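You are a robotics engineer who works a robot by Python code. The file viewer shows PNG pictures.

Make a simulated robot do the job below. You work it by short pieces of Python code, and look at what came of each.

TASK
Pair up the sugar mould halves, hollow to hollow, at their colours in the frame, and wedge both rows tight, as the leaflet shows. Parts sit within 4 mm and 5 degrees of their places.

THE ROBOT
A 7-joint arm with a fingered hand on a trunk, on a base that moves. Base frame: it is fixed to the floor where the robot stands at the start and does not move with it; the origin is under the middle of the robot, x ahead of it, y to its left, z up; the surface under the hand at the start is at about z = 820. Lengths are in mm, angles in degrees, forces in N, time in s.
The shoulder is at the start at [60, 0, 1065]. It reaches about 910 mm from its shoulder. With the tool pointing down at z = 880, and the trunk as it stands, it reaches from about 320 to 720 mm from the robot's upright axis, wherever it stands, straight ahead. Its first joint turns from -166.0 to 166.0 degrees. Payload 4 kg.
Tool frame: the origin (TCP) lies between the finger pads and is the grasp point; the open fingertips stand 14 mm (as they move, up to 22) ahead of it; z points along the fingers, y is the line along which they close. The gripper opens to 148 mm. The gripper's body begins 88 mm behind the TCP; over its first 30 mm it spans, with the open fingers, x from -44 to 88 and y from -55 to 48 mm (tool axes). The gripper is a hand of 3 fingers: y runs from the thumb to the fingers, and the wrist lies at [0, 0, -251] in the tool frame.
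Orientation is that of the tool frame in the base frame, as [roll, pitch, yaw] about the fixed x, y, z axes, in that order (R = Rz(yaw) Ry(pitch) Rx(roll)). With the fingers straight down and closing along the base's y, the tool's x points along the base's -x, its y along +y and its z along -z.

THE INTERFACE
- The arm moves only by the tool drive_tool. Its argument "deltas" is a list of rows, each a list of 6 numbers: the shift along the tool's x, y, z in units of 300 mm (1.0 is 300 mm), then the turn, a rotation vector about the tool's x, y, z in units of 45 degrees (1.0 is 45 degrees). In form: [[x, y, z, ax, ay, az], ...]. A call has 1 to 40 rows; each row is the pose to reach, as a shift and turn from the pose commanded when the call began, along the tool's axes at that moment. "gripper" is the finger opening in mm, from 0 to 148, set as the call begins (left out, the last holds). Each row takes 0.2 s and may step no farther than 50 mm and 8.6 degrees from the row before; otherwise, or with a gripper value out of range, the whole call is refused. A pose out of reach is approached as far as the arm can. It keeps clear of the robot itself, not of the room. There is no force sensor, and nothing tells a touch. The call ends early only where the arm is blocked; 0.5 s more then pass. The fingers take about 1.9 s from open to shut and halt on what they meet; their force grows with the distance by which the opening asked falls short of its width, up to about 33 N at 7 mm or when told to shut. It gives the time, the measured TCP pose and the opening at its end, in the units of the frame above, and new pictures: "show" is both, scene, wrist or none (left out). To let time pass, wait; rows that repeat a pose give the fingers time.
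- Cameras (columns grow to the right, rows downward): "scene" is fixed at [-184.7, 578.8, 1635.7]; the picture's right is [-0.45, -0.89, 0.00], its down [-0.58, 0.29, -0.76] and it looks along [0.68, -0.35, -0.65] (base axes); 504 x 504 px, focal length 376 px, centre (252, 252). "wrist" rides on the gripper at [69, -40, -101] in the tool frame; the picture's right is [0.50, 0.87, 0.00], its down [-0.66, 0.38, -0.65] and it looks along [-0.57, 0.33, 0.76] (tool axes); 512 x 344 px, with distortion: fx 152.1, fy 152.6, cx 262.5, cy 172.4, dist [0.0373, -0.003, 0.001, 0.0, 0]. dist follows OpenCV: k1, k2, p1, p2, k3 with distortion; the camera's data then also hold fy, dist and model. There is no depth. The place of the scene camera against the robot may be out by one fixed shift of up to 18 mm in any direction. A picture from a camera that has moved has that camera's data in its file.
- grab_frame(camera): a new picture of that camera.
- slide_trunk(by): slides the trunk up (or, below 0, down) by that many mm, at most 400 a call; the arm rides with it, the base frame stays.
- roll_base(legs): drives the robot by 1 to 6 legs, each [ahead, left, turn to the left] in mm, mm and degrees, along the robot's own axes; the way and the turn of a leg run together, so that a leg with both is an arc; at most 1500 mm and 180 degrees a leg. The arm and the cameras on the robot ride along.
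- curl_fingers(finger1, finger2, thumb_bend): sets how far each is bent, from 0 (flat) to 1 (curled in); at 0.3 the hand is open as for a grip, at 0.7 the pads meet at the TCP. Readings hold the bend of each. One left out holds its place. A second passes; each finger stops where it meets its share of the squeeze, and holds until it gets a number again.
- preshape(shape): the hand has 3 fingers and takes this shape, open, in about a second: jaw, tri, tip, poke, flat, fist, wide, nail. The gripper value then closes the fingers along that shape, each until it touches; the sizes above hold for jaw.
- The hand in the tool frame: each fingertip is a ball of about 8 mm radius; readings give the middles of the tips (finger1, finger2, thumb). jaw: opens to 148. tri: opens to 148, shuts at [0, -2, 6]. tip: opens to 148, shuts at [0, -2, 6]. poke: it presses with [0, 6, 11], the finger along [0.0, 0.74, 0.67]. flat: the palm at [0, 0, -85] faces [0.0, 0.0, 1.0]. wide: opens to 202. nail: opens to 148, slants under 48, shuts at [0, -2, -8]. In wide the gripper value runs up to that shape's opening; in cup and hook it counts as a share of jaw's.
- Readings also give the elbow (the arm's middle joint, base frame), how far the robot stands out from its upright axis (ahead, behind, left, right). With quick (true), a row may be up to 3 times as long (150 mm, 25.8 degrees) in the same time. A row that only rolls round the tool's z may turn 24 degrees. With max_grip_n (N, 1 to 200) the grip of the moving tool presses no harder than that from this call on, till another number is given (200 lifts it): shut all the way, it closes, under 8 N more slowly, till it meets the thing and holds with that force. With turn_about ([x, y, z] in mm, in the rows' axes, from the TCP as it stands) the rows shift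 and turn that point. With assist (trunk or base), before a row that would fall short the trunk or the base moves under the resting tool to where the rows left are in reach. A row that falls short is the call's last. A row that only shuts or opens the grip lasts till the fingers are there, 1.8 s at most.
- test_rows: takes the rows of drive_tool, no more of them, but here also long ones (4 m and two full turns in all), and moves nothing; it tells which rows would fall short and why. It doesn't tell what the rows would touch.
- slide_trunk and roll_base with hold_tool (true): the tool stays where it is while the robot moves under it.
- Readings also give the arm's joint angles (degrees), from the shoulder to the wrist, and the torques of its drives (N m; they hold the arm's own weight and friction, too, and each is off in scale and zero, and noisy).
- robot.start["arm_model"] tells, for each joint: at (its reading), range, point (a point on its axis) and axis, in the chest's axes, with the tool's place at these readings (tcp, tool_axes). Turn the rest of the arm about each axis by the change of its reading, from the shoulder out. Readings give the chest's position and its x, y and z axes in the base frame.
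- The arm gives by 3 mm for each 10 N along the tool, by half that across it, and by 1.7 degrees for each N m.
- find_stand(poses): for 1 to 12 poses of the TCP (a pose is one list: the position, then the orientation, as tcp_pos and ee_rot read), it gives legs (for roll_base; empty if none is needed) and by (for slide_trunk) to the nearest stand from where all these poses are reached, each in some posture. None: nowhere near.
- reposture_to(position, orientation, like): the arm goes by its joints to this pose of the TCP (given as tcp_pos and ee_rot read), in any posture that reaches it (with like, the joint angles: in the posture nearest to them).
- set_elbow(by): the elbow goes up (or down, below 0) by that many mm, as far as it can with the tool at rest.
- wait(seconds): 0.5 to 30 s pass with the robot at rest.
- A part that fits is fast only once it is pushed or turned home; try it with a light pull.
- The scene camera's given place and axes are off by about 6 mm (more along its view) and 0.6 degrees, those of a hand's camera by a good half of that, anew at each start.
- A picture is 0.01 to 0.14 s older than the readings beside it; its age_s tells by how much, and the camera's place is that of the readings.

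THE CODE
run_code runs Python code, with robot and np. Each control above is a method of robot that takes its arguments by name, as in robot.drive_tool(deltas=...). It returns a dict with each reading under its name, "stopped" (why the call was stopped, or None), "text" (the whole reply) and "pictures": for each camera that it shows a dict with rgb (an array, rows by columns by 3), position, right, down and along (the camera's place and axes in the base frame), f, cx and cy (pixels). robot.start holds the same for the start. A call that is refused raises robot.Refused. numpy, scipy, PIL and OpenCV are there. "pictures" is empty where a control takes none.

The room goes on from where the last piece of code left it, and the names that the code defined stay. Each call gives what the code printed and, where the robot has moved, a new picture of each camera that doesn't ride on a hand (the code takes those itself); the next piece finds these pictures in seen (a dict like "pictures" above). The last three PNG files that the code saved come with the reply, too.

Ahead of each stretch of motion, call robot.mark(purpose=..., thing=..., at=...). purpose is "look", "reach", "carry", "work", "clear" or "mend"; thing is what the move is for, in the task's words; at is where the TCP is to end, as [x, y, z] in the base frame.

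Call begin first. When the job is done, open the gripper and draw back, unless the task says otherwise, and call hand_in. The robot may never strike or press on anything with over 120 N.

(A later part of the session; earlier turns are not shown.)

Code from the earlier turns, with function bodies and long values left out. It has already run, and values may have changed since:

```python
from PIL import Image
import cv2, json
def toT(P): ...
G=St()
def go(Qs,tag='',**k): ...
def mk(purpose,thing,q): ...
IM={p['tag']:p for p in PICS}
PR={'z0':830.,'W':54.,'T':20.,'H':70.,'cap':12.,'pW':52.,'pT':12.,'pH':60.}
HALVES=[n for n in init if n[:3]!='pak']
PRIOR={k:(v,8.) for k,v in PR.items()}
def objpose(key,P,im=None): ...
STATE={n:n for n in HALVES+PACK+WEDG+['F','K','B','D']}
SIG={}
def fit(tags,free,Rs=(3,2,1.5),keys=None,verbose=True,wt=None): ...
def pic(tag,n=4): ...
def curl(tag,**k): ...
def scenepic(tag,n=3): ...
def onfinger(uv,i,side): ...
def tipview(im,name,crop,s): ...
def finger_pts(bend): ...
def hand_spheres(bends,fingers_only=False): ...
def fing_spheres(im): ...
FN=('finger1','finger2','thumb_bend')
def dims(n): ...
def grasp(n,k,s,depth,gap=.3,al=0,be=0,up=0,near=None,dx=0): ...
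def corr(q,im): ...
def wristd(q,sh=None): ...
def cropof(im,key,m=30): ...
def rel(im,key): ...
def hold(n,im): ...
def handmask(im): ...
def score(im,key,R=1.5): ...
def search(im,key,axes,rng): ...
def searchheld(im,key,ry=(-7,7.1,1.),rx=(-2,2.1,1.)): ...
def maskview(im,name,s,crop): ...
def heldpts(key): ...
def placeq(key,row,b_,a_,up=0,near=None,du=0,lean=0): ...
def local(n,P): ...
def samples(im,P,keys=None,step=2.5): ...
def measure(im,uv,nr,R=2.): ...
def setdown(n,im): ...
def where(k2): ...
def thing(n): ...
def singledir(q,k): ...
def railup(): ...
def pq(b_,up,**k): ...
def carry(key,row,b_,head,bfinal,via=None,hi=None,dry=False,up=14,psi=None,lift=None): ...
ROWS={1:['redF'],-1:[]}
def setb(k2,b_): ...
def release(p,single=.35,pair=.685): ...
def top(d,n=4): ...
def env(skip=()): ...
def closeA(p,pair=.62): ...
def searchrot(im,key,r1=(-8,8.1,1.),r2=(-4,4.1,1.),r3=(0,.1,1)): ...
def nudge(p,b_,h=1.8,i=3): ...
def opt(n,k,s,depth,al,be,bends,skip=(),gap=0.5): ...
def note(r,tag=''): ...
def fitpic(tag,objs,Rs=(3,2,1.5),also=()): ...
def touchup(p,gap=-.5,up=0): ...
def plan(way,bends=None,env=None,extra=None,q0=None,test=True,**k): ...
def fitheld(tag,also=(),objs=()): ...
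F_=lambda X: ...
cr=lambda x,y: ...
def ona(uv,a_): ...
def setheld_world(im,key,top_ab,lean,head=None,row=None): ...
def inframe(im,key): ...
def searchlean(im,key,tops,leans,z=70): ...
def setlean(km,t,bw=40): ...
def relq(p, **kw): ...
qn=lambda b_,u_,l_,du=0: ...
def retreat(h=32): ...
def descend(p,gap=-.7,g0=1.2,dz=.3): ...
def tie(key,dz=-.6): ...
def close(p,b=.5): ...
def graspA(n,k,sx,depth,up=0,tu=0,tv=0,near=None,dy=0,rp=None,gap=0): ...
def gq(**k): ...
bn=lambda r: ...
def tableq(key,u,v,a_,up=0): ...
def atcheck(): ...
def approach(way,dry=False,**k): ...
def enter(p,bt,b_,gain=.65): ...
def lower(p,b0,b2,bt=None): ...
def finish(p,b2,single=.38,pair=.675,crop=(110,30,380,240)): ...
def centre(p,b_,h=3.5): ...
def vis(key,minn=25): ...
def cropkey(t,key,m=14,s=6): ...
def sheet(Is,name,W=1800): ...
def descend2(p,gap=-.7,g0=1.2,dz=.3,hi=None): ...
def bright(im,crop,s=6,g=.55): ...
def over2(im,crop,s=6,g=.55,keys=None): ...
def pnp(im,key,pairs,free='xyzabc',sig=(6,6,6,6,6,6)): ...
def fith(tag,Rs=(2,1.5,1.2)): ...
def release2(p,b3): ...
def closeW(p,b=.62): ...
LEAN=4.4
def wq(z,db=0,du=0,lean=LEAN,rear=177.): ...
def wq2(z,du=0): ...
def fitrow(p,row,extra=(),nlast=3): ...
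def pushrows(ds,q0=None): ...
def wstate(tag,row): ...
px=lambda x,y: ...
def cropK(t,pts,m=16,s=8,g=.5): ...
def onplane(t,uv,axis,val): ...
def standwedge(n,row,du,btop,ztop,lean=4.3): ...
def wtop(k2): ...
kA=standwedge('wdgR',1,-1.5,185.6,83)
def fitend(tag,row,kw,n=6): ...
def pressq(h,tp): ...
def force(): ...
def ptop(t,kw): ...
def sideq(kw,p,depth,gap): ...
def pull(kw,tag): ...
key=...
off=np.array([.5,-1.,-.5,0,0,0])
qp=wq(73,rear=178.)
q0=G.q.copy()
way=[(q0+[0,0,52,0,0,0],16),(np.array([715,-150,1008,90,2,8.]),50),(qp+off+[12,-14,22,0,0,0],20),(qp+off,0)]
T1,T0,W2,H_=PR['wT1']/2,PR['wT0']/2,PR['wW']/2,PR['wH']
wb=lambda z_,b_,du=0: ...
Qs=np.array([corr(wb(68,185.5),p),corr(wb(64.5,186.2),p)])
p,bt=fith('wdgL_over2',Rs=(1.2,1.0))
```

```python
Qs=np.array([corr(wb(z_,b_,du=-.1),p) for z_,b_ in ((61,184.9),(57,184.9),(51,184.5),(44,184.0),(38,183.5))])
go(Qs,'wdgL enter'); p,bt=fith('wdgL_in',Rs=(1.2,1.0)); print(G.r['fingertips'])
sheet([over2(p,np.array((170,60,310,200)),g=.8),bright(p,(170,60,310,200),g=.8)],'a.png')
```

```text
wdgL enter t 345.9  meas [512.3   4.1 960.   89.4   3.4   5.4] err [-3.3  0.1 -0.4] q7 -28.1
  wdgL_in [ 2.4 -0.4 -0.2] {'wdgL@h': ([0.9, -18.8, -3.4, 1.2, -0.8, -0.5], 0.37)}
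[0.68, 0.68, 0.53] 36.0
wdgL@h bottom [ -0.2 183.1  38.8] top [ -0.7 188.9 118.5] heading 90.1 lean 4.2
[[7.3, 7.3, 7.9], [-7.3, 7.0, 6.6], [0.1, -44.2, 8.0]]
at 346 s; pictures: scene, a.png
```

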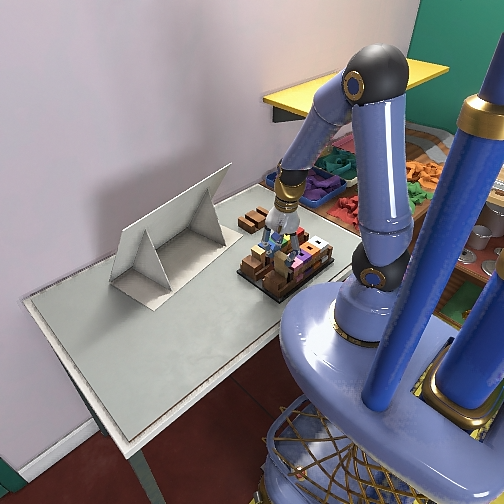

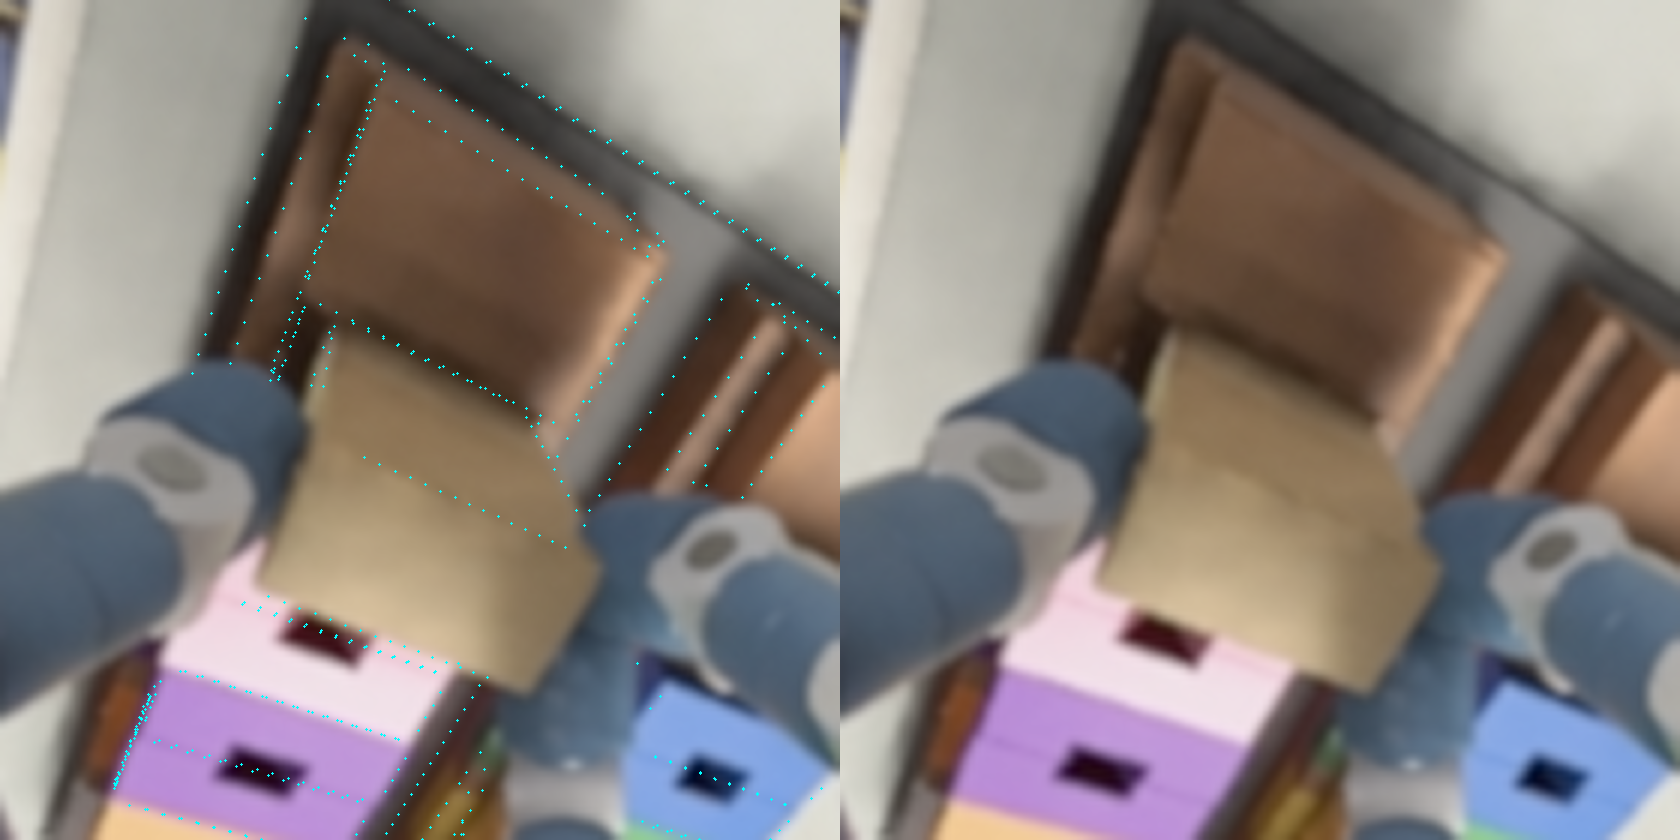

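```python
tq0=np.array(G.r['joint torques'])
mk('work','wedge',wb(0,179.7))
Qs=np.array([corr(wb(z_,min(183,179.8+.151*z_),du=-.1),p) for z_ in (31,24,18,13,9,5,2.5,.5)])
go(Qs,'wdgL down'); p=wstate('wdgL_d1',-1)
```

```text
wdgL down t 347.9  meas [514.2   0.9 923.2  89.2   3.    5.4] err [-2.1 -0.2  1.2] q7 -38.7
  wdgL_d1 [ 1.4 -0.4 -0.8] {'wdgL@h': ([0.6, -18.5, -4.2, 1.1, -1.3, -0.5], 0.74)}
[0.68, 0.69, 0.53] 35.5
wdgL@h bottom [  0.5 178.8   2.6] top [  0.6 185.7  82.3] heading 90.0 lean 4.9
{'pnkR@f': [-0.8, 130.2, 90.5], 'pnkL@f': [-0.7, 150.0, -90.1], 'pakN@f': [0.6, 170.2, -89.4]}
wdgL@h bottom [  0.6 178.8   2.7] top [  0.5 185.6  82.4] heading 90.0 lean 4.9
tips [[7.3, 7.3, 7.9], [-7.3, 7.0, 6.6], [0.1, -44.2, 8.0]] dtorque [-0.9  0.7  1.3  2.3  0.4  0.4  0.1]
at 348 s; pictures: scene, a.png
```

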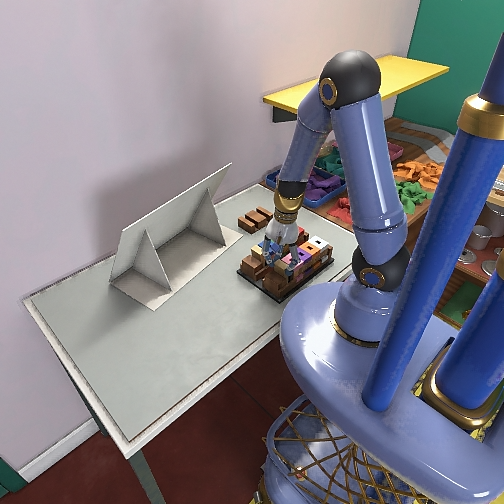

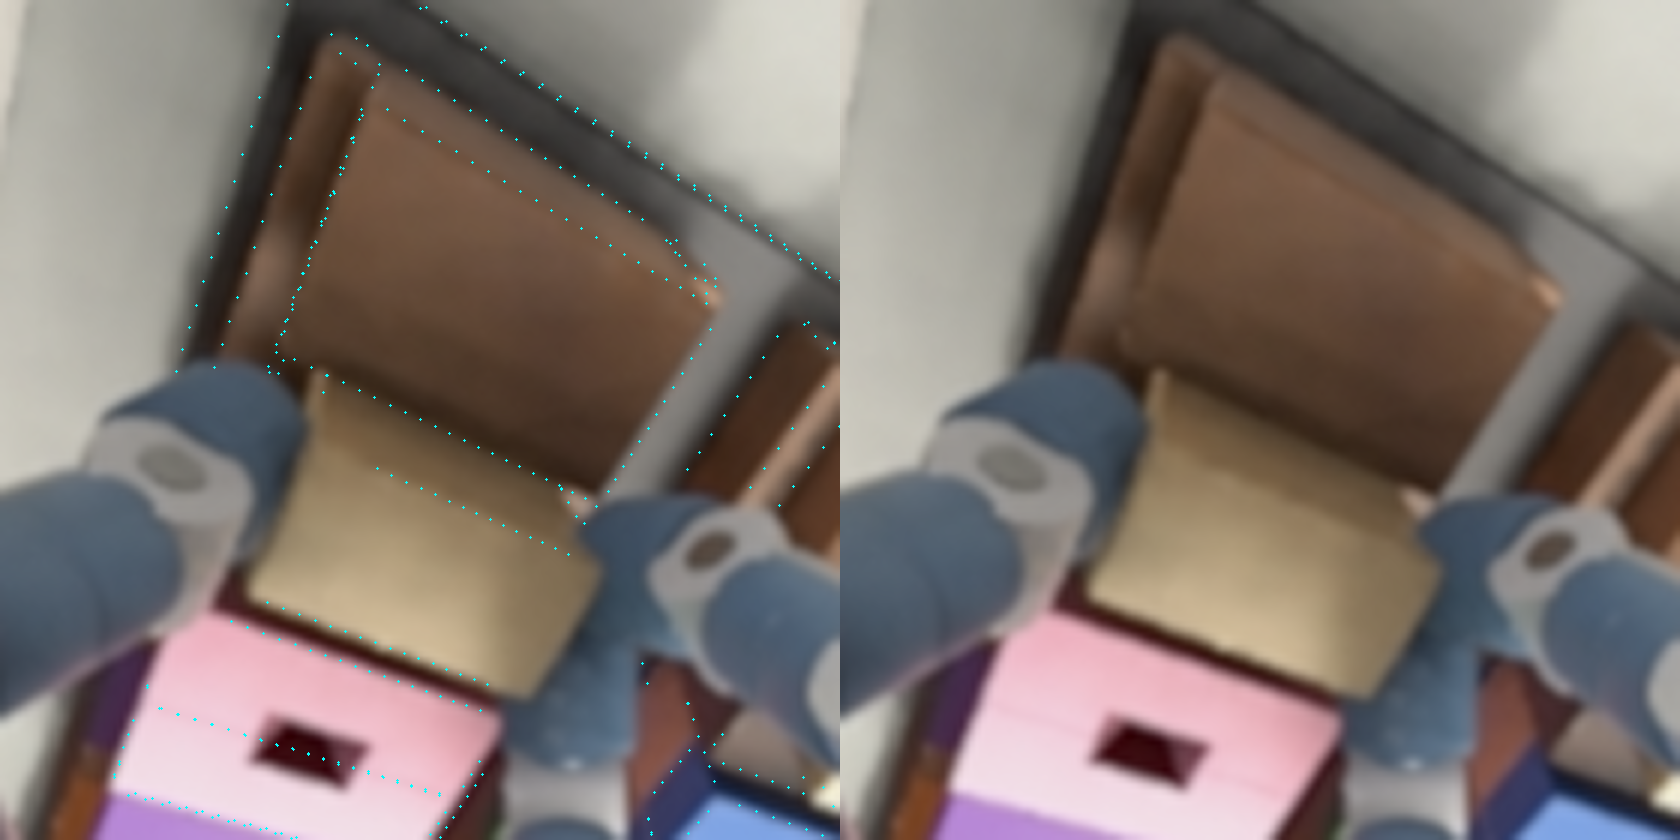

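```python
mk('work','wedge',np.array([497,0,935,90,0,0.]))
curl('open',**dict(zip(FN,(.68,.68,.46))))
kB=standwedge('wdgL',-1,.5,185.7,82.5); setb(STATE['pakN'],167.4); setb(STATE['pnkL'],150.0); setb(STATE['pnkR'],130.0)
o,Ro=objpose(kB,PR); tp=toT(o+Ro[:,2]*PR['wH'])[0]; print(tp)
q0=G.q.copy(); qa=pressq(23,tp)+[1,0,0,0,0,0]
Qs=plan([(q0+[3,0,1,0,0,0],2),(q0+[3,1,26,0,-1,-3],6),(qa,0)],env=env(),v0=5,v1=8); print(Qs.round()); go(Qs,'above',max_grip_n=28)
p=fitend('wB_above',-1,kB)
sheet([over2(p,np.array((170,60,310,200)),g=.8),bright(p,(170,60,310,200),g=.8)],'a.png')
```

```text
open t 349.2  meas [515.7   1.5 923.2  89.1   3.1   5.4] err [-0.5  0.5  1.2] q7 -39.0
  bend [0.68, 0.69, 0.46] tips [[9.3, 6.9, 6.8], [-7.9, 5.8, 9.3], [0.6, -57.3, 7.0]] open 49.7
[496.7   0.7 926. ]
5 rows; clear {'wdgL': -1.6, 'pnkL': 5.4, 'pakN': 6.0, 'F2': 14.0, 'pnkR': 22.7} board 215 wall 423
[[519.   1. 925.  89.   3.   5.]
 [519.   1. 934.  89.   3.   4.]
 [518.   2. 946.  89.   2.   2.]
 [506.   2. 949.  90.   1.  -2.]
 [498.   2. 949.  90.   0.  -4.]]
above t 350.7  meas [496.9   2.1 948.2  90.2  -0.2  -4.2] err [-0.8 -0.3 -0.8] q7 -9.1
fit {'wB_above': (882, 0.27)}
{'pnkR@f': [0.3, 130.2, 90.4], 'pnkL@f': [-0.6, 149.9, -90.3], 'pakN@f': [0.8, 167.9, -88.2]} wedge top [  0.3 185.3  82.4] 90.3 sig z 1.09 score 0.78
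at 351 s; pictures: scene, a.png
```

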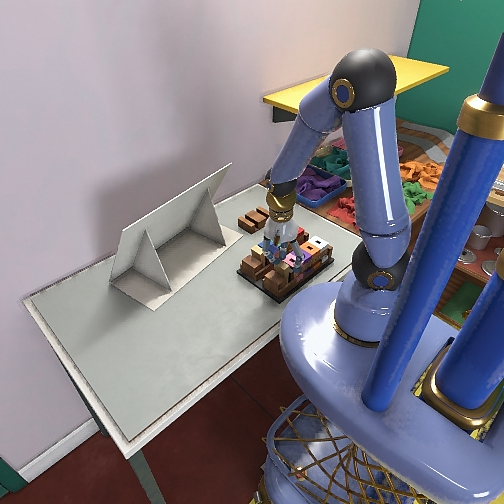

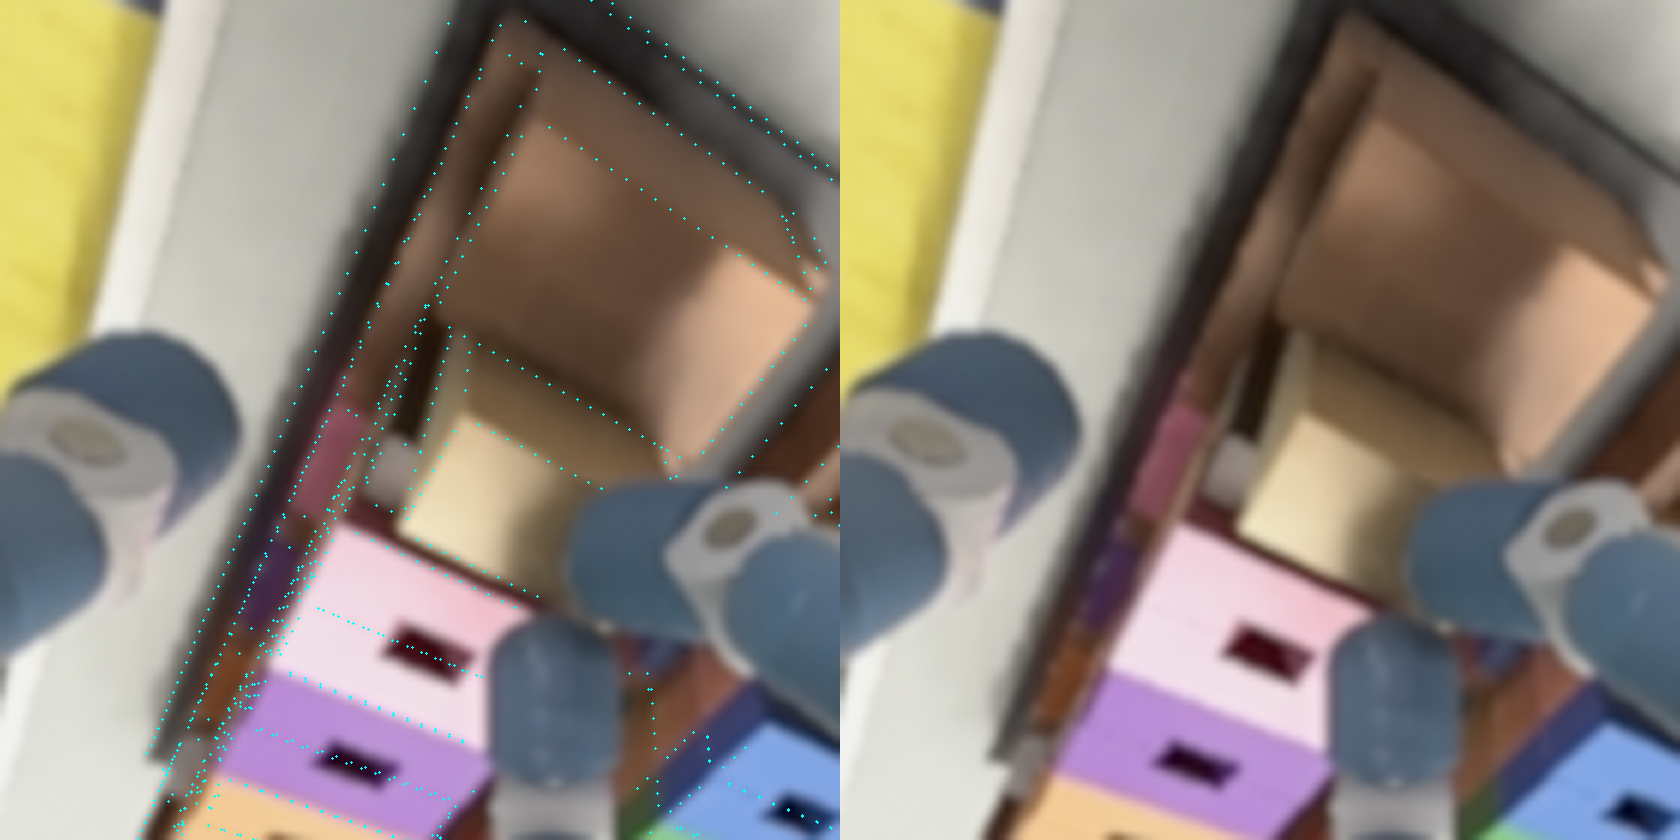

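```python
curl('shut',**dict(zip(FN,(.71,.71,.71))))
if G.r['fingertips'][2][1]<-11: note(robot.wait(seconds=.6),'wait'); print(G.r['fingertips'])
tq0=np.array(G.r['joint torques'])
o,Ro=objpose(kB,PR); tp=toT(o+Ro[:,2]*PR['wH'])[0]; OFF=corr(np.zeros(6),p); OFF[3:]=0; print(tp,OFF)
go(np.array([pressq(h_,tp)+OFF for h_ in (18,14,10,6,3,0,-3,-5.5,-7.5)]),'press'); force()
pp=pic('wB_p1'); ptop('wB_p1',kB); Image.fromarray(bright(pp,(170,60,330,220),g=.8)).save('a.png')
```

```text
shut t 351.8  meas [496.5   1.9 948.   90.2  -0.3  -4.2] err [-1.1 -0.4 -1. ] q7 -9.3
  bend [0.7, 0.7, 0.69] tips [[7.6, 4.0, 5.3], [-7.1, 3.3, 5.7], [0.0, -8.5, 5.8]] open 0.2
[496.5   0.3 925.9] [-0.4  0.2  1.1  0.   0.   0. ]
press t 353.7  meas [494.    0.5 935.6  90.2   0.   -4.2] err [-2.1  0.6 16.1] q7 -12.3
  dtorque [ 1.8 11.9  0.1  8.4 -0.1 -0.9 -0. ] give 16.1 tips [[5.6, 4.4, 5.1], [-5.8, 4.8, 5.2], [-0.2, -5.4, 4.7]]
wB_p1 [494.7   0.7 934.9] [  0.6 185.5  79.5] 0.71
at 354 s; pictures: scene, a.png
```

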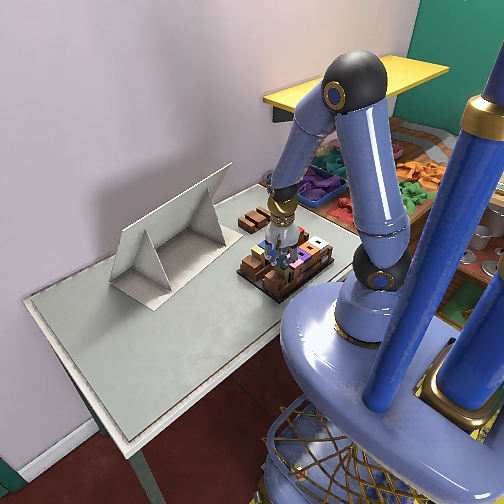

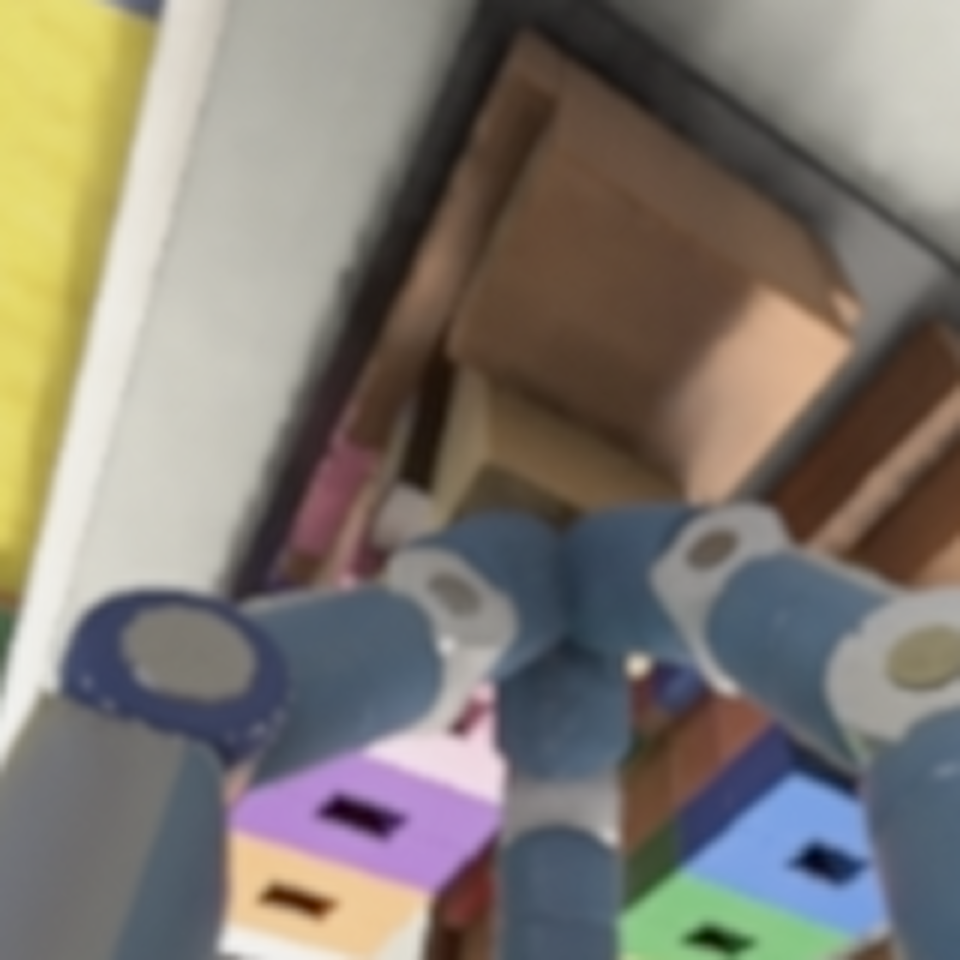

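```python
o,Ro=objpose(kB,PR); tp=toT(o+Ro[:,2]*PR['wH'])[0]; tp[2]=923.8
go(np.array([pressq(h_,tp)+OFF for h_ in (2,10,17,21)]),'ease')
curl('thumb',**dict(zip(FN,(.685,.685,.415))))
qs=np.array([tp[0]+25,tp[1]+1,tp[2]+20,90,0,-4.3])+OFF
go(np.array([G.q+(qs-G.q)*t_ for t_ in (.25,.6,.85,1)]),'shift'); print(G.r['fingertips'],G.r['bend'])
p=pic('wB_side'); ptop('wB_side',kB); r=rel(p,kB); print(r.round(1).tolist())
qd=sideq(kB,p,7.5,.3); qm=sideq(kB,p,-4,1); print(G.q,qd)
if r[2,1]-r[:2,1].mean()>61:
    go(np.array([(G.q+qm)/2,qm,(qm+qd)/2,qd]),'down',max_grip_n=4); p=pic('wB_at'); ptop('wB_at',kB); print(rel(p,kB).round(1).tolist())
Image.fromarray(over2(p,np.array((150,50,330,220)),g=.9)).save('a.png')
```

```text
ease t 354.8  meas [494.3   2.1 947.2  90.2  -0.1  -4.2] err [-2.  -0.1  1.3] q7 -8.9
thumb t 355.9  meas [494.3   2.3 946.9  90.3  -0.1  -4.2] err [-2.   0.1  1. ] q7 -9.0
  bend [0.68, 0.68, 0.45] tips [[8.7, 5.5, 6.5], [-9.4, 6.3, 5.6], [-0.4, -56.7, 6.8]] open 48.9
shift t 357.2  meas [519.    0.7 946.8  90.3  -0.2  -4.3] err [-2.3 -1.   1.9] q7 -11.6
[[8.7, 5.5, 6.5], [-9.4, 6.3, 5.6], [-0.1, -61.1, 5.7]] [0.68, 0.68, 0.43]
wB_side [521.    1.4 945.5] [  0.4 185.4  79.1] 0.48
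[[7.9, -29.9, 16.3], [-10.2, -30.7, 17.2], [-0.8, 36.7, 17.3]]
[521.3   1.6 944.9  90.    0.   -4.3] [519.    1.  920.6  90.    0.   -4.3]
down t 358.5  meas [516.8   1.6 921.6  90.3  -0.1  -4.3] err [-2.2  0.7  1. ] q7 -15.2
wB_at [518.2   1.4 920.8] [  0.3 185.4  79.6] 0.38
[[9.8, -27.2, -8.7], [-8.3, -28.0, -7.8], [1.5, 40.9, -7.3]]
at 358 s; pictures: scene, a.png
```

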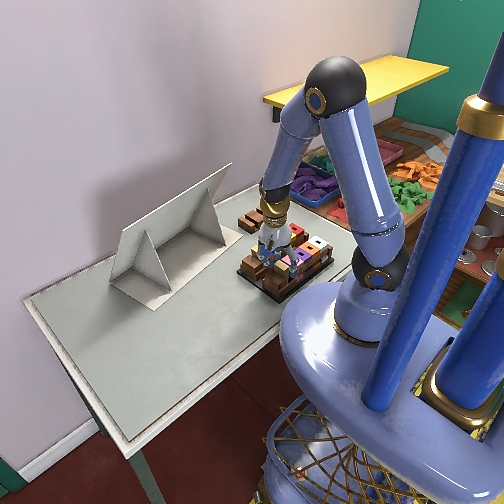

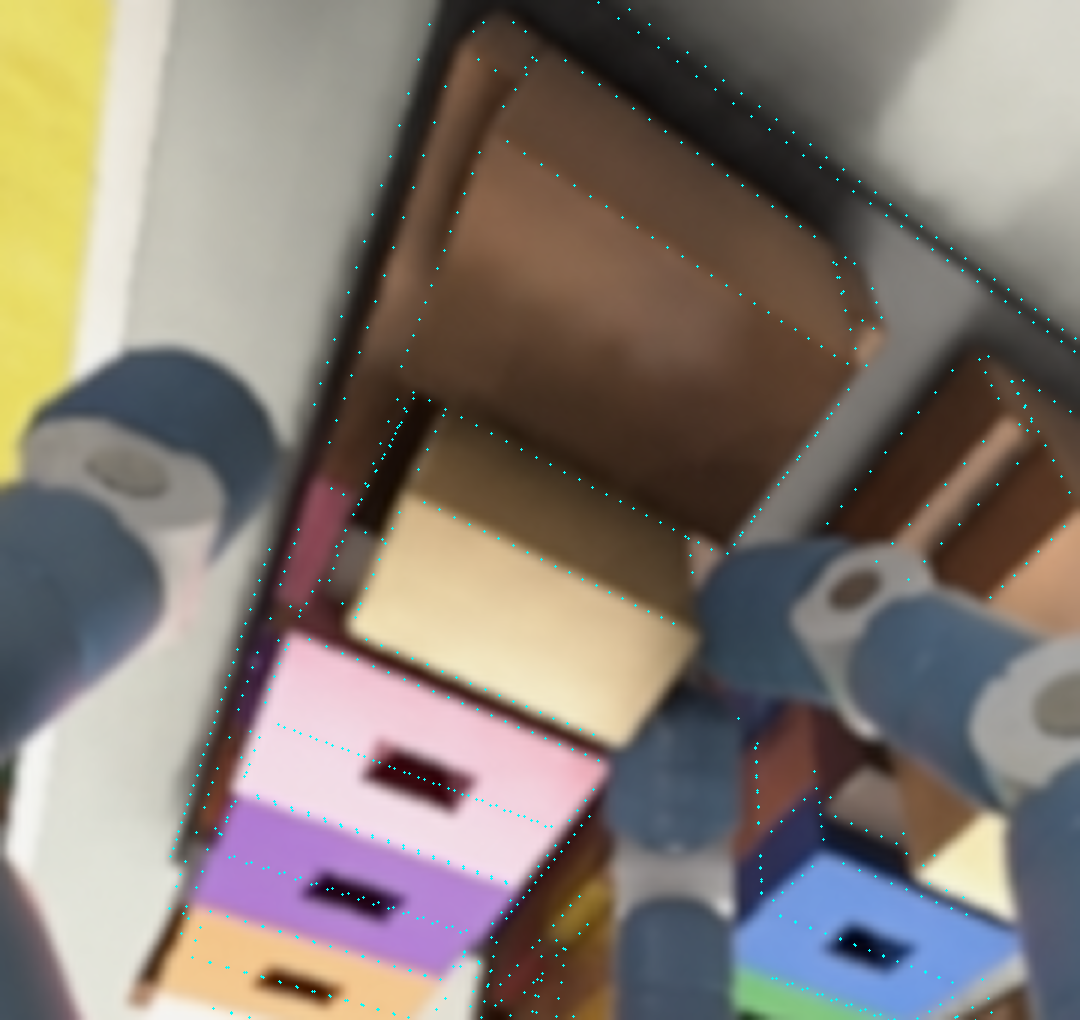

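```python
p=pull(kB,'wB')
```

```text
close t 359.5  meas [517.3   1.6 921.6  90.3  -0.1  -4.3] err [-1.7  0.6  1. ] q7 -15.2
  bend [0.68, 0.69, 0.49] tips [[9.0, 5.6, 7.2], [-9.5, 5.5, 5.8], [-0.4, -49.9, 6.8]] open 40.4
wait t 360.2  meas [517.1   1.6 921.7  90.3  -0.1  -4.3] err [-1.9  0.6  1.1] q7 -15.2
[[8.1, 4.8, 6.5], [-8.1, 4.5, 5.8], [-0.4, -49.9, 6.8]] 40.2
wB_grip [518.5   1.2 920.7] [  0.1 185.3  80.2] 0.38
[[9.1, -27.1, -9.5], [-7.1, -26.7, -8.8], [0.7, 27.7, -9.7]]
pull t 361.0  meas [517.1   1.6 925.9  90.3  -0.1  -4.4] err [-1.9  0.1  0.8] q7 -14.3
wB_pull [518.5   2.  924.8] [ -0.1 185.4  80.5] 0.4
[[9.7, -27.3, -5.6], [-6.2, -26.2, -4.9], [1.2, 27.4, -5.8]] 40.2
at 361 s; pictures: scene, a.png
```

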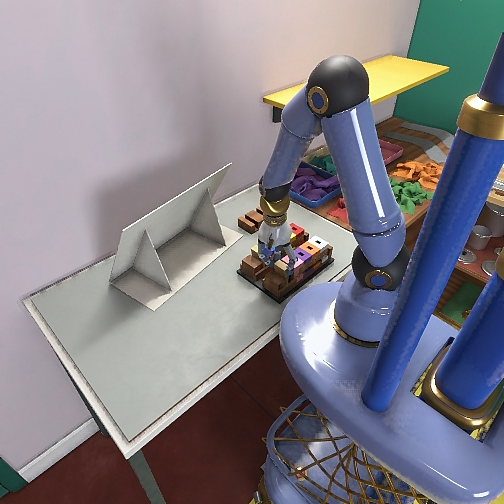

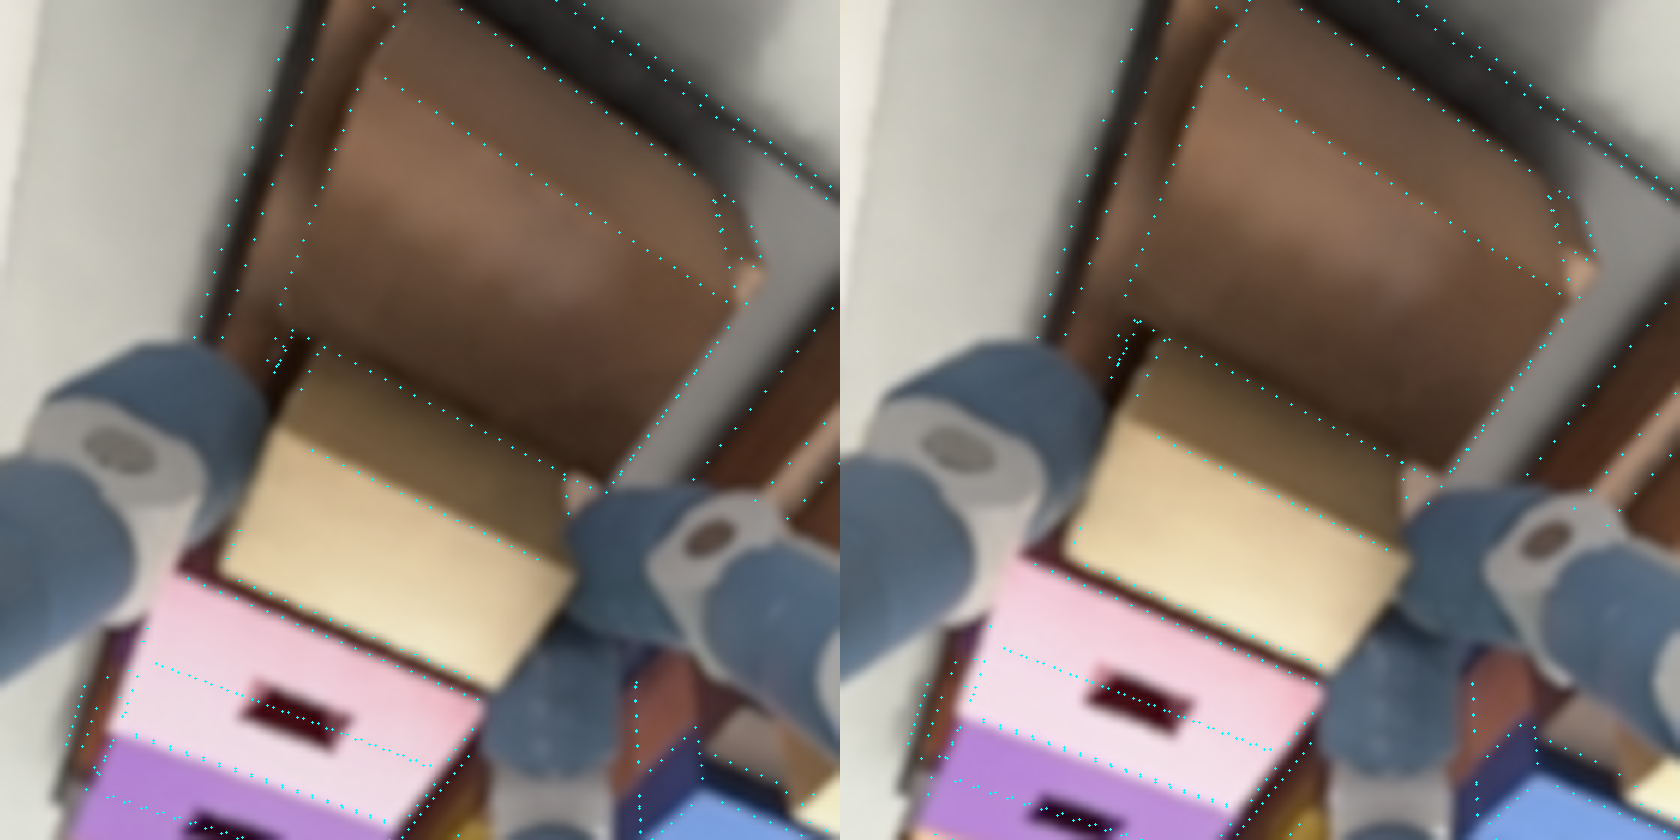

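```python
curl('close',**dict(zip(FN,(.73,.73,.64))))
pa=pic('wB_grip2'); ptop('wB_grip2',kB); print(rel(pa,kB).round(1).tolist(),G.r['opening'])
if G.r['opening']<39.3:
    go(pushrows([-1.5,-3]),'pull'); pb=pic('wB_pull2'); ptop('wB_pull2',kB); print(rel(pb,kB).round(1).tolist(),G.r['opening'])
    sheet([over2(pa,np.array((170,60,310,200)),g=.8),over2(pb,np.array((170,60,310,200)),g=.8)],'a.png')
else: Image.fromarray(over2(pa,np.array((170,60,310,200)),g=.8)).save('a.png')
```

```text
close t 361.9  meas [516.8   1.7 926.3  90.3  -0.2  -4.3] err [-2.2  0.3  1.2] q7 -14.2
  bend [0.7, 0.7, 0.52] tips [[7.1, 5.4, 6.4], [-7.1, 3.6, 5.8], [0.2, -48.7, 7.5]] open 38.4
wB_grip2 [518.1   2.2 925.4] [ -0.2 185.4  80.9] 0.41
[[8.8, -27.6, -5.4], [-5.4, -25.8, -4.7], [1.9, 26.5, -6.3]] 38.4
pull t 362.8  meas [517.1   1.9 929.2  90.2  -0.1  -4.3] err [-2.   0.1  1.1] q7 -13.8
wB_pull2 [518.6   1.8 928.5] [ -0.3 185.4  81.1] 0.42
[[8.5, -26.3, -1.7], [-5.1, -27.2, -1.7], [1.4, 26.0, -3.5]] 38.4
at 363 s; pictures: scene, a.png
```

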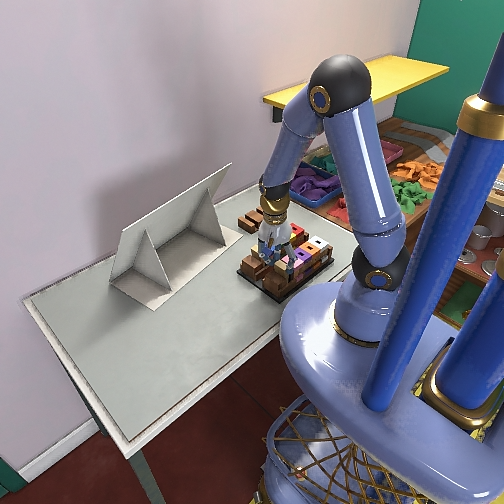

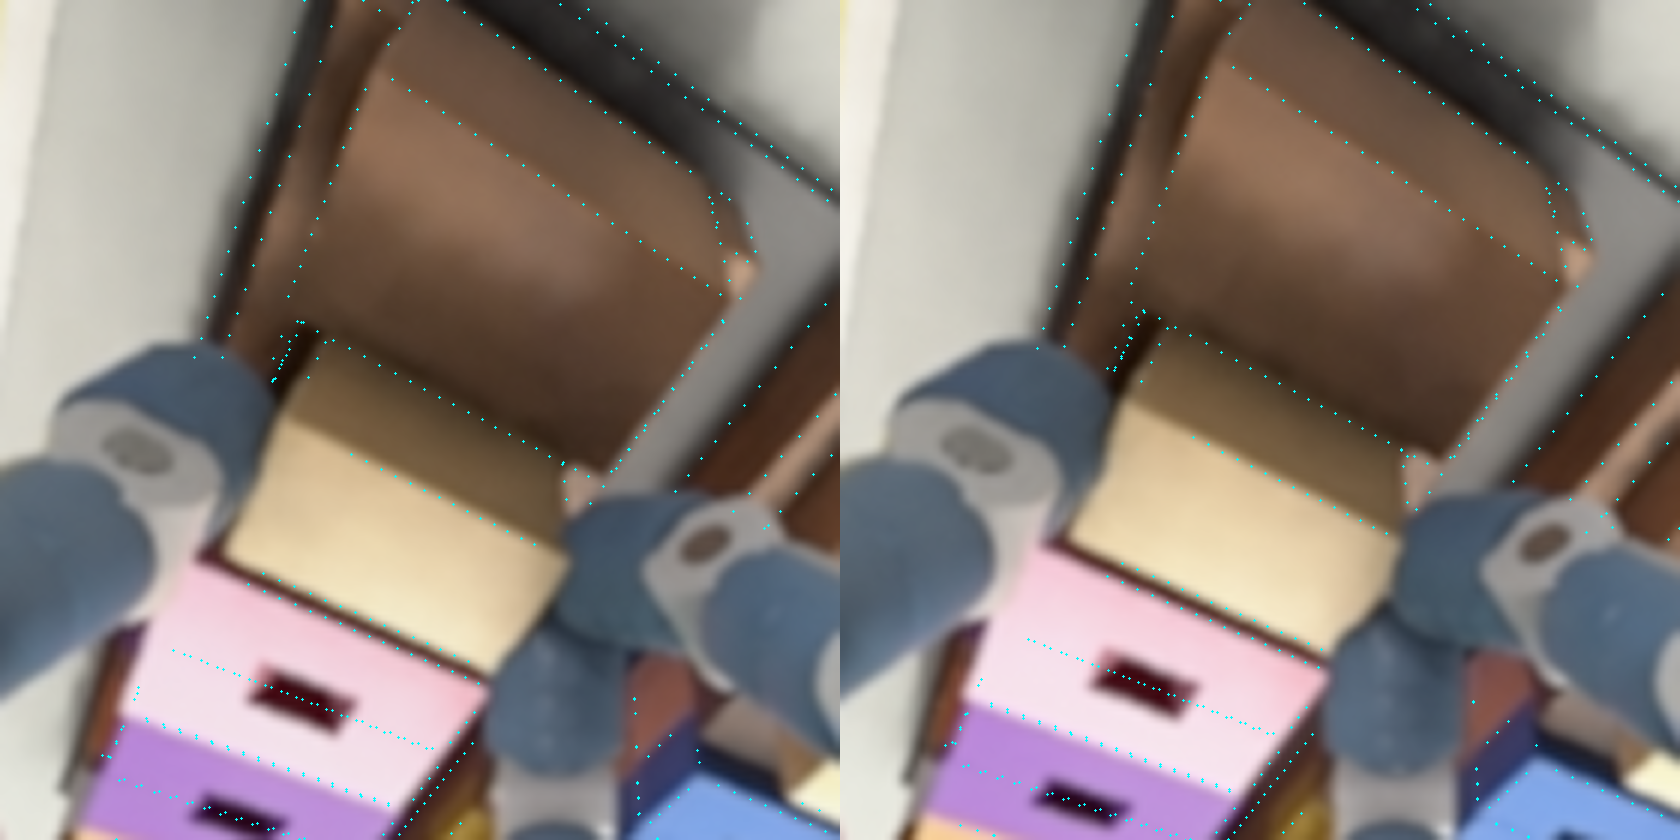

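```python
qe=np.array([555,-70,1010,90,0,0.])
mk('clear','wedge',qe); curl('open',**dict(zip(FN,(.68,.68,.42))))
q0=G.q.copy()
go(np.array([q0+[2,0,4,0,0,0],q0+[3,1,16,0,0,0],q0+[5,-2,36,0,0,0]]),'up',max_grip_n=30)
Qs=plan([(qe,0)],bends=[.3,.3,.3],env=env(),v0=15,v1=12); go(Qs,'back',gripper=148)
print(G.r['opening'],G.r['fingertips'])
p=pic('final',8); Image.fromarray(bright(p,(0,0,512,300),s=3,g=.9)).save('a.png')
s=scenepic('Sfinal',6); Image.fromarray(bright(s,(215,190,345,310),s=8,g=.9)).save('b.png')
```

```text
open t 364.1  meas [516.9   2.  929.6  90.3  -0.1  -4.3] err [-2.1  0.2  1.5] q7 -13.7
  bend [0.68, 0.68, 0.43] tips [[9.7, 6.3, 6.3], [-10.2, 5.4, 5.2], [-0.4, -62.6, 7.4]] open 55.2
up t 365.2  meas [522.3  -2.6 964.7  90.3  -0.1  -4.3] err [-1.7 -2.4  0.6] q7 -9.5
4 rows; clear {'wdgL': 40.6, 'grnN': 46.2, 'grnF': 46.5, 'bluR': 47.9, 'pnkL': 49.7} board 183 wall 383
back t 366.4  meas [ 553.7  -70.5 1011.3   90.2   -0.1   -0.1] err [-1.3 -0.5  1.3] q7 -27.4
139.5 [[70.1, 40.7, 5.0], [-70.7, 41.8, 6.4], [-1.1, -81.1, 6.0]]
noise 1.0802614098448784
at 366 s; pictures: scene, a.png, b.png
```

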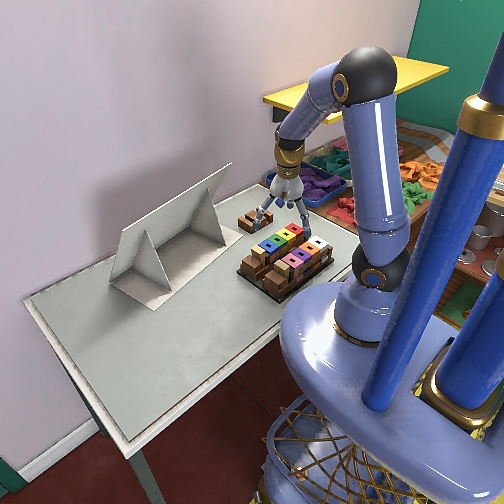

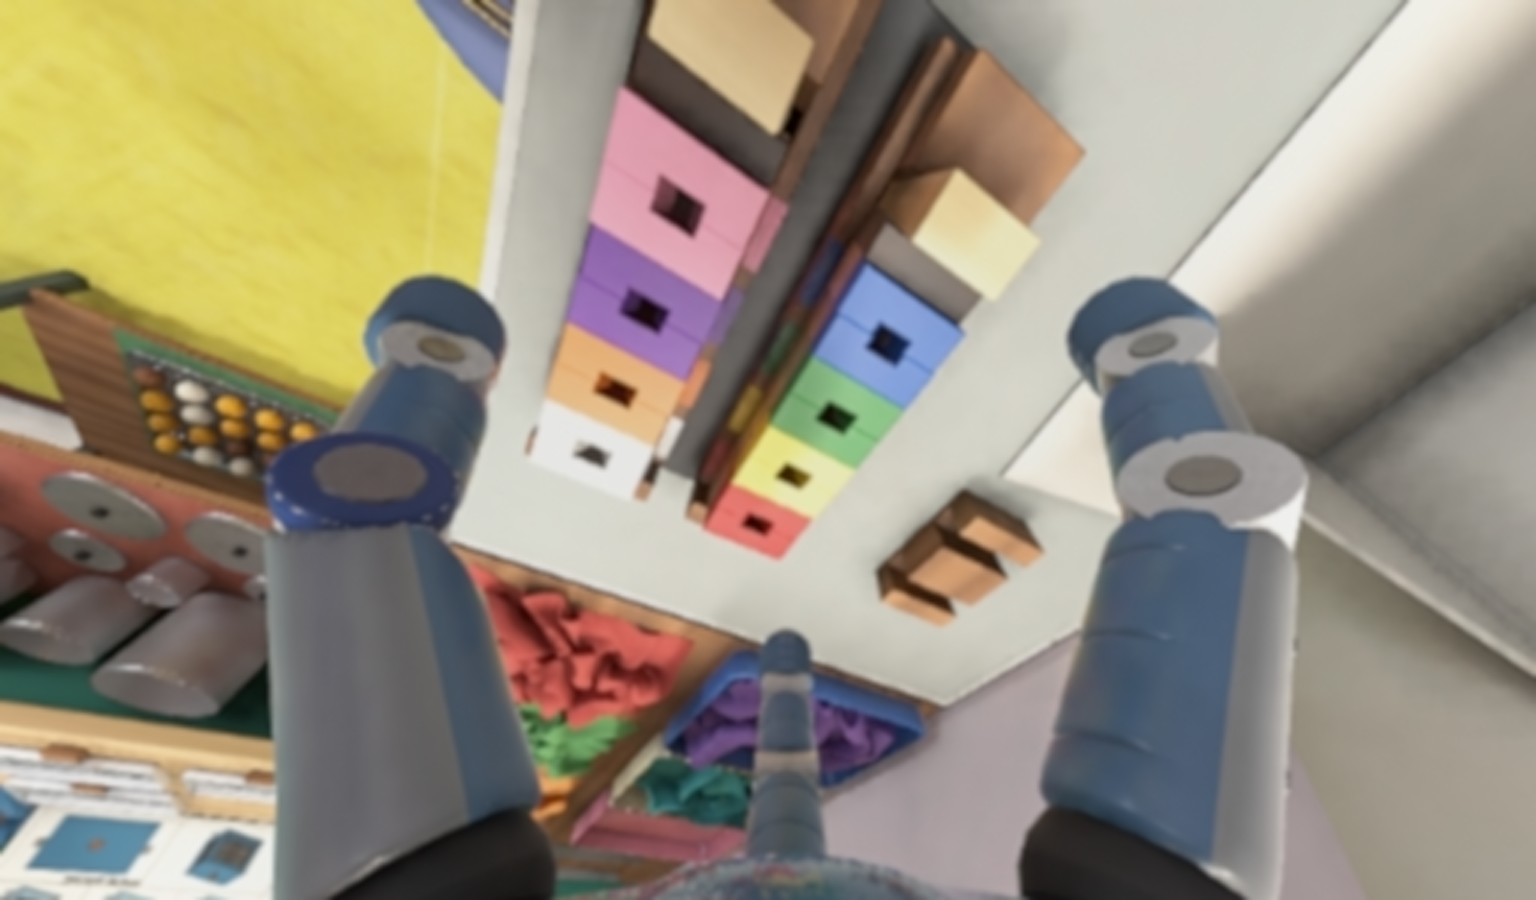

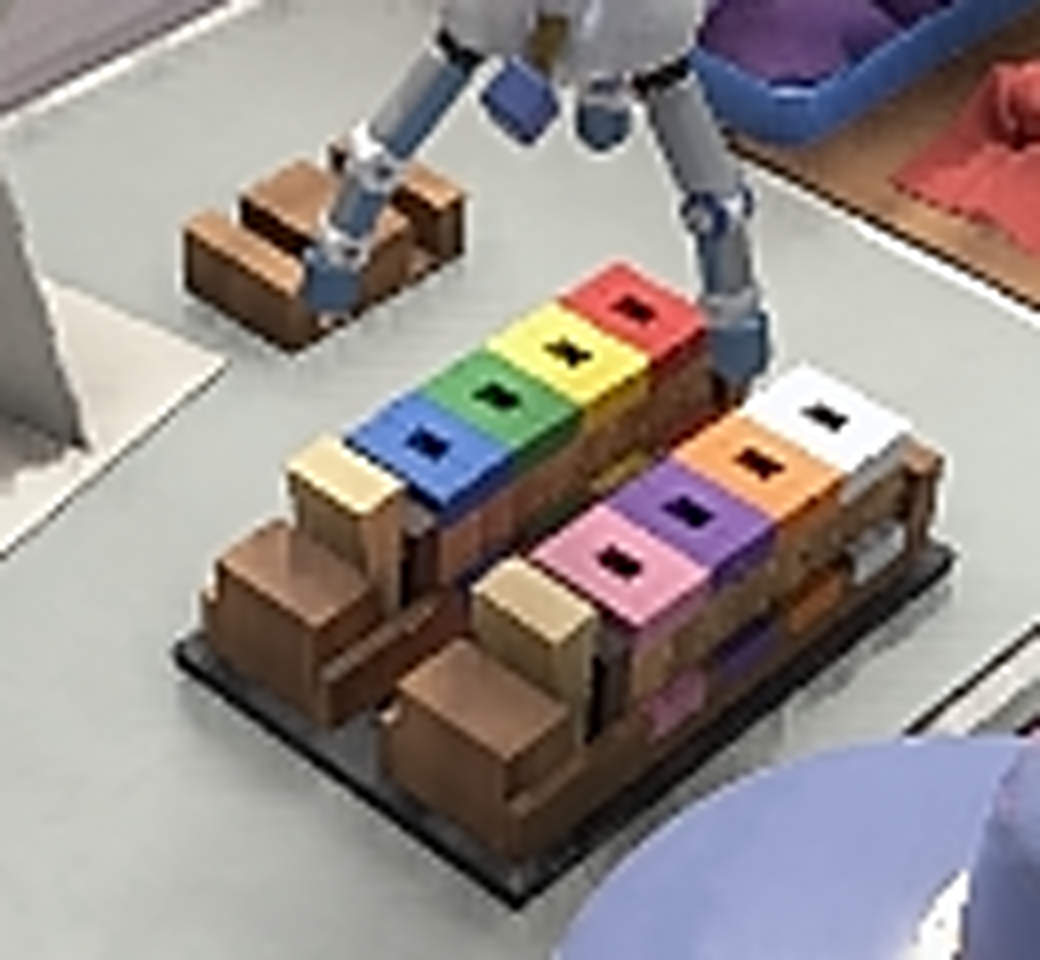

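```python
p['state'].pop('D',None); IM['wB_pull2']['state'].pop('D',None)
ks=[STATE[m] for r_ in (1,-1) for m in ROWS[r_]]
for r_ in (1,-1):
    for i,m in enumerate(ROWS[r_]):
        k_=STATE[m]; setb(k_,10+20*i if m in HALVES else 167.3); PRIOR[k_+'.u']=(PR[k_+'.u']-where(k_)[0],2); PR[k_+'.u']=PRIOR[k_+'.u'][0]; PRIOR[k_+'.a']=(PR[k_+'.a'],2)
for kw in (kA,kB):
    for c in 'uvaz': PRIOR[kw+'.'+c]=(PR[kw+'.'+c],2.5)
tags=['final','wB_pull2']
fit(['final'],['final:'+c for c in 'xyzabc'],Rs=(3,2.5,1.5),keys={'F','K'}|set(ks),verbose=False)
fit(tags,[t+':'+c for t in tags for c in 'xyzabc']+[k_+'.'+c for k_ in ks for c in 'uva']+[kw+'.'+c for kw in (kA,kB) for c in 'uvaz'],Rs=(2.5,1.5,1.2),keys=set(STATE.values())-{'B','D'})
for r_ in (1,-1): print({m:where(STATE[m]).round(1).tolist() for m in ROWS[r_]})
for kw in (kA,kB): print(kw,wtop(kw),round(PR[kw+'.a'],1),round(SIG[kw+'.z'],2))
print('camera offset against the frame model',[round(PR['final:'+c],2) for c in 'xyzabc'])
Image.fromarray(over2(p,np.array((160,0,380,215)),s=5,g=.9)).save('a.png')
Image.fromarray(np.hstack([cv2.resize(np.clip(IM[t]['rgb'],0,255).astype(np.uint8),None,fx=1.6,fy=1.6) for t in ('S0','Sfinal')])).save('b.png')
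```

```text
fit {'final': (1058, 0.16), 'wB_pull2': (718, 0.2)}
{'redF': [0.6, 9.6, 90.0], 'redN': [0.4, 30.0, -90.3], 'yelR': [0.6, 50.0, 89.9], 'yelL': [0.8, 69.5, -89.9], 'grnF': [0.9, 89.3, 89.5], 'grnN': [1.1, 110.7, -90.0], 'bluR': [0.9, 130.6, 89.9], 'bluL': [-0.1, 149.1, -90.1], 'pakF': [0.2, 166.3, -89.9]}
{'whiL': [-0.5, 9.3, 89.8], 'whiN': [-0.6, 29.9, -90.1], 'oraR': [-0.1, 49.8, 89.9], 'oraL': [0.0, 69.6, -90.0], 'purR': [0.2, 89.5, 90.1], 'purL': [-0.6, 109.6, -90.1], 'pnkR': [-1.0, 129.5, 89.9], 'pnkL': [-1.1, 149.3, -90.2], 'pakN': [0.1, 166.4, -89.3]}
wdgR@f [ -0.6 185.5  81.9] 90.2 1.28
wdgL@f [ -0.7 185.5  81.5] 90.3 0.31
camera offset against the frame model [np.float64(1.14), np.float64(0.15), np.float64(-1.05), np.float64(-0.02), np.float64(-0.03), np.float64(0.08)]
at 366 s; pictures: a.png, b.png
```

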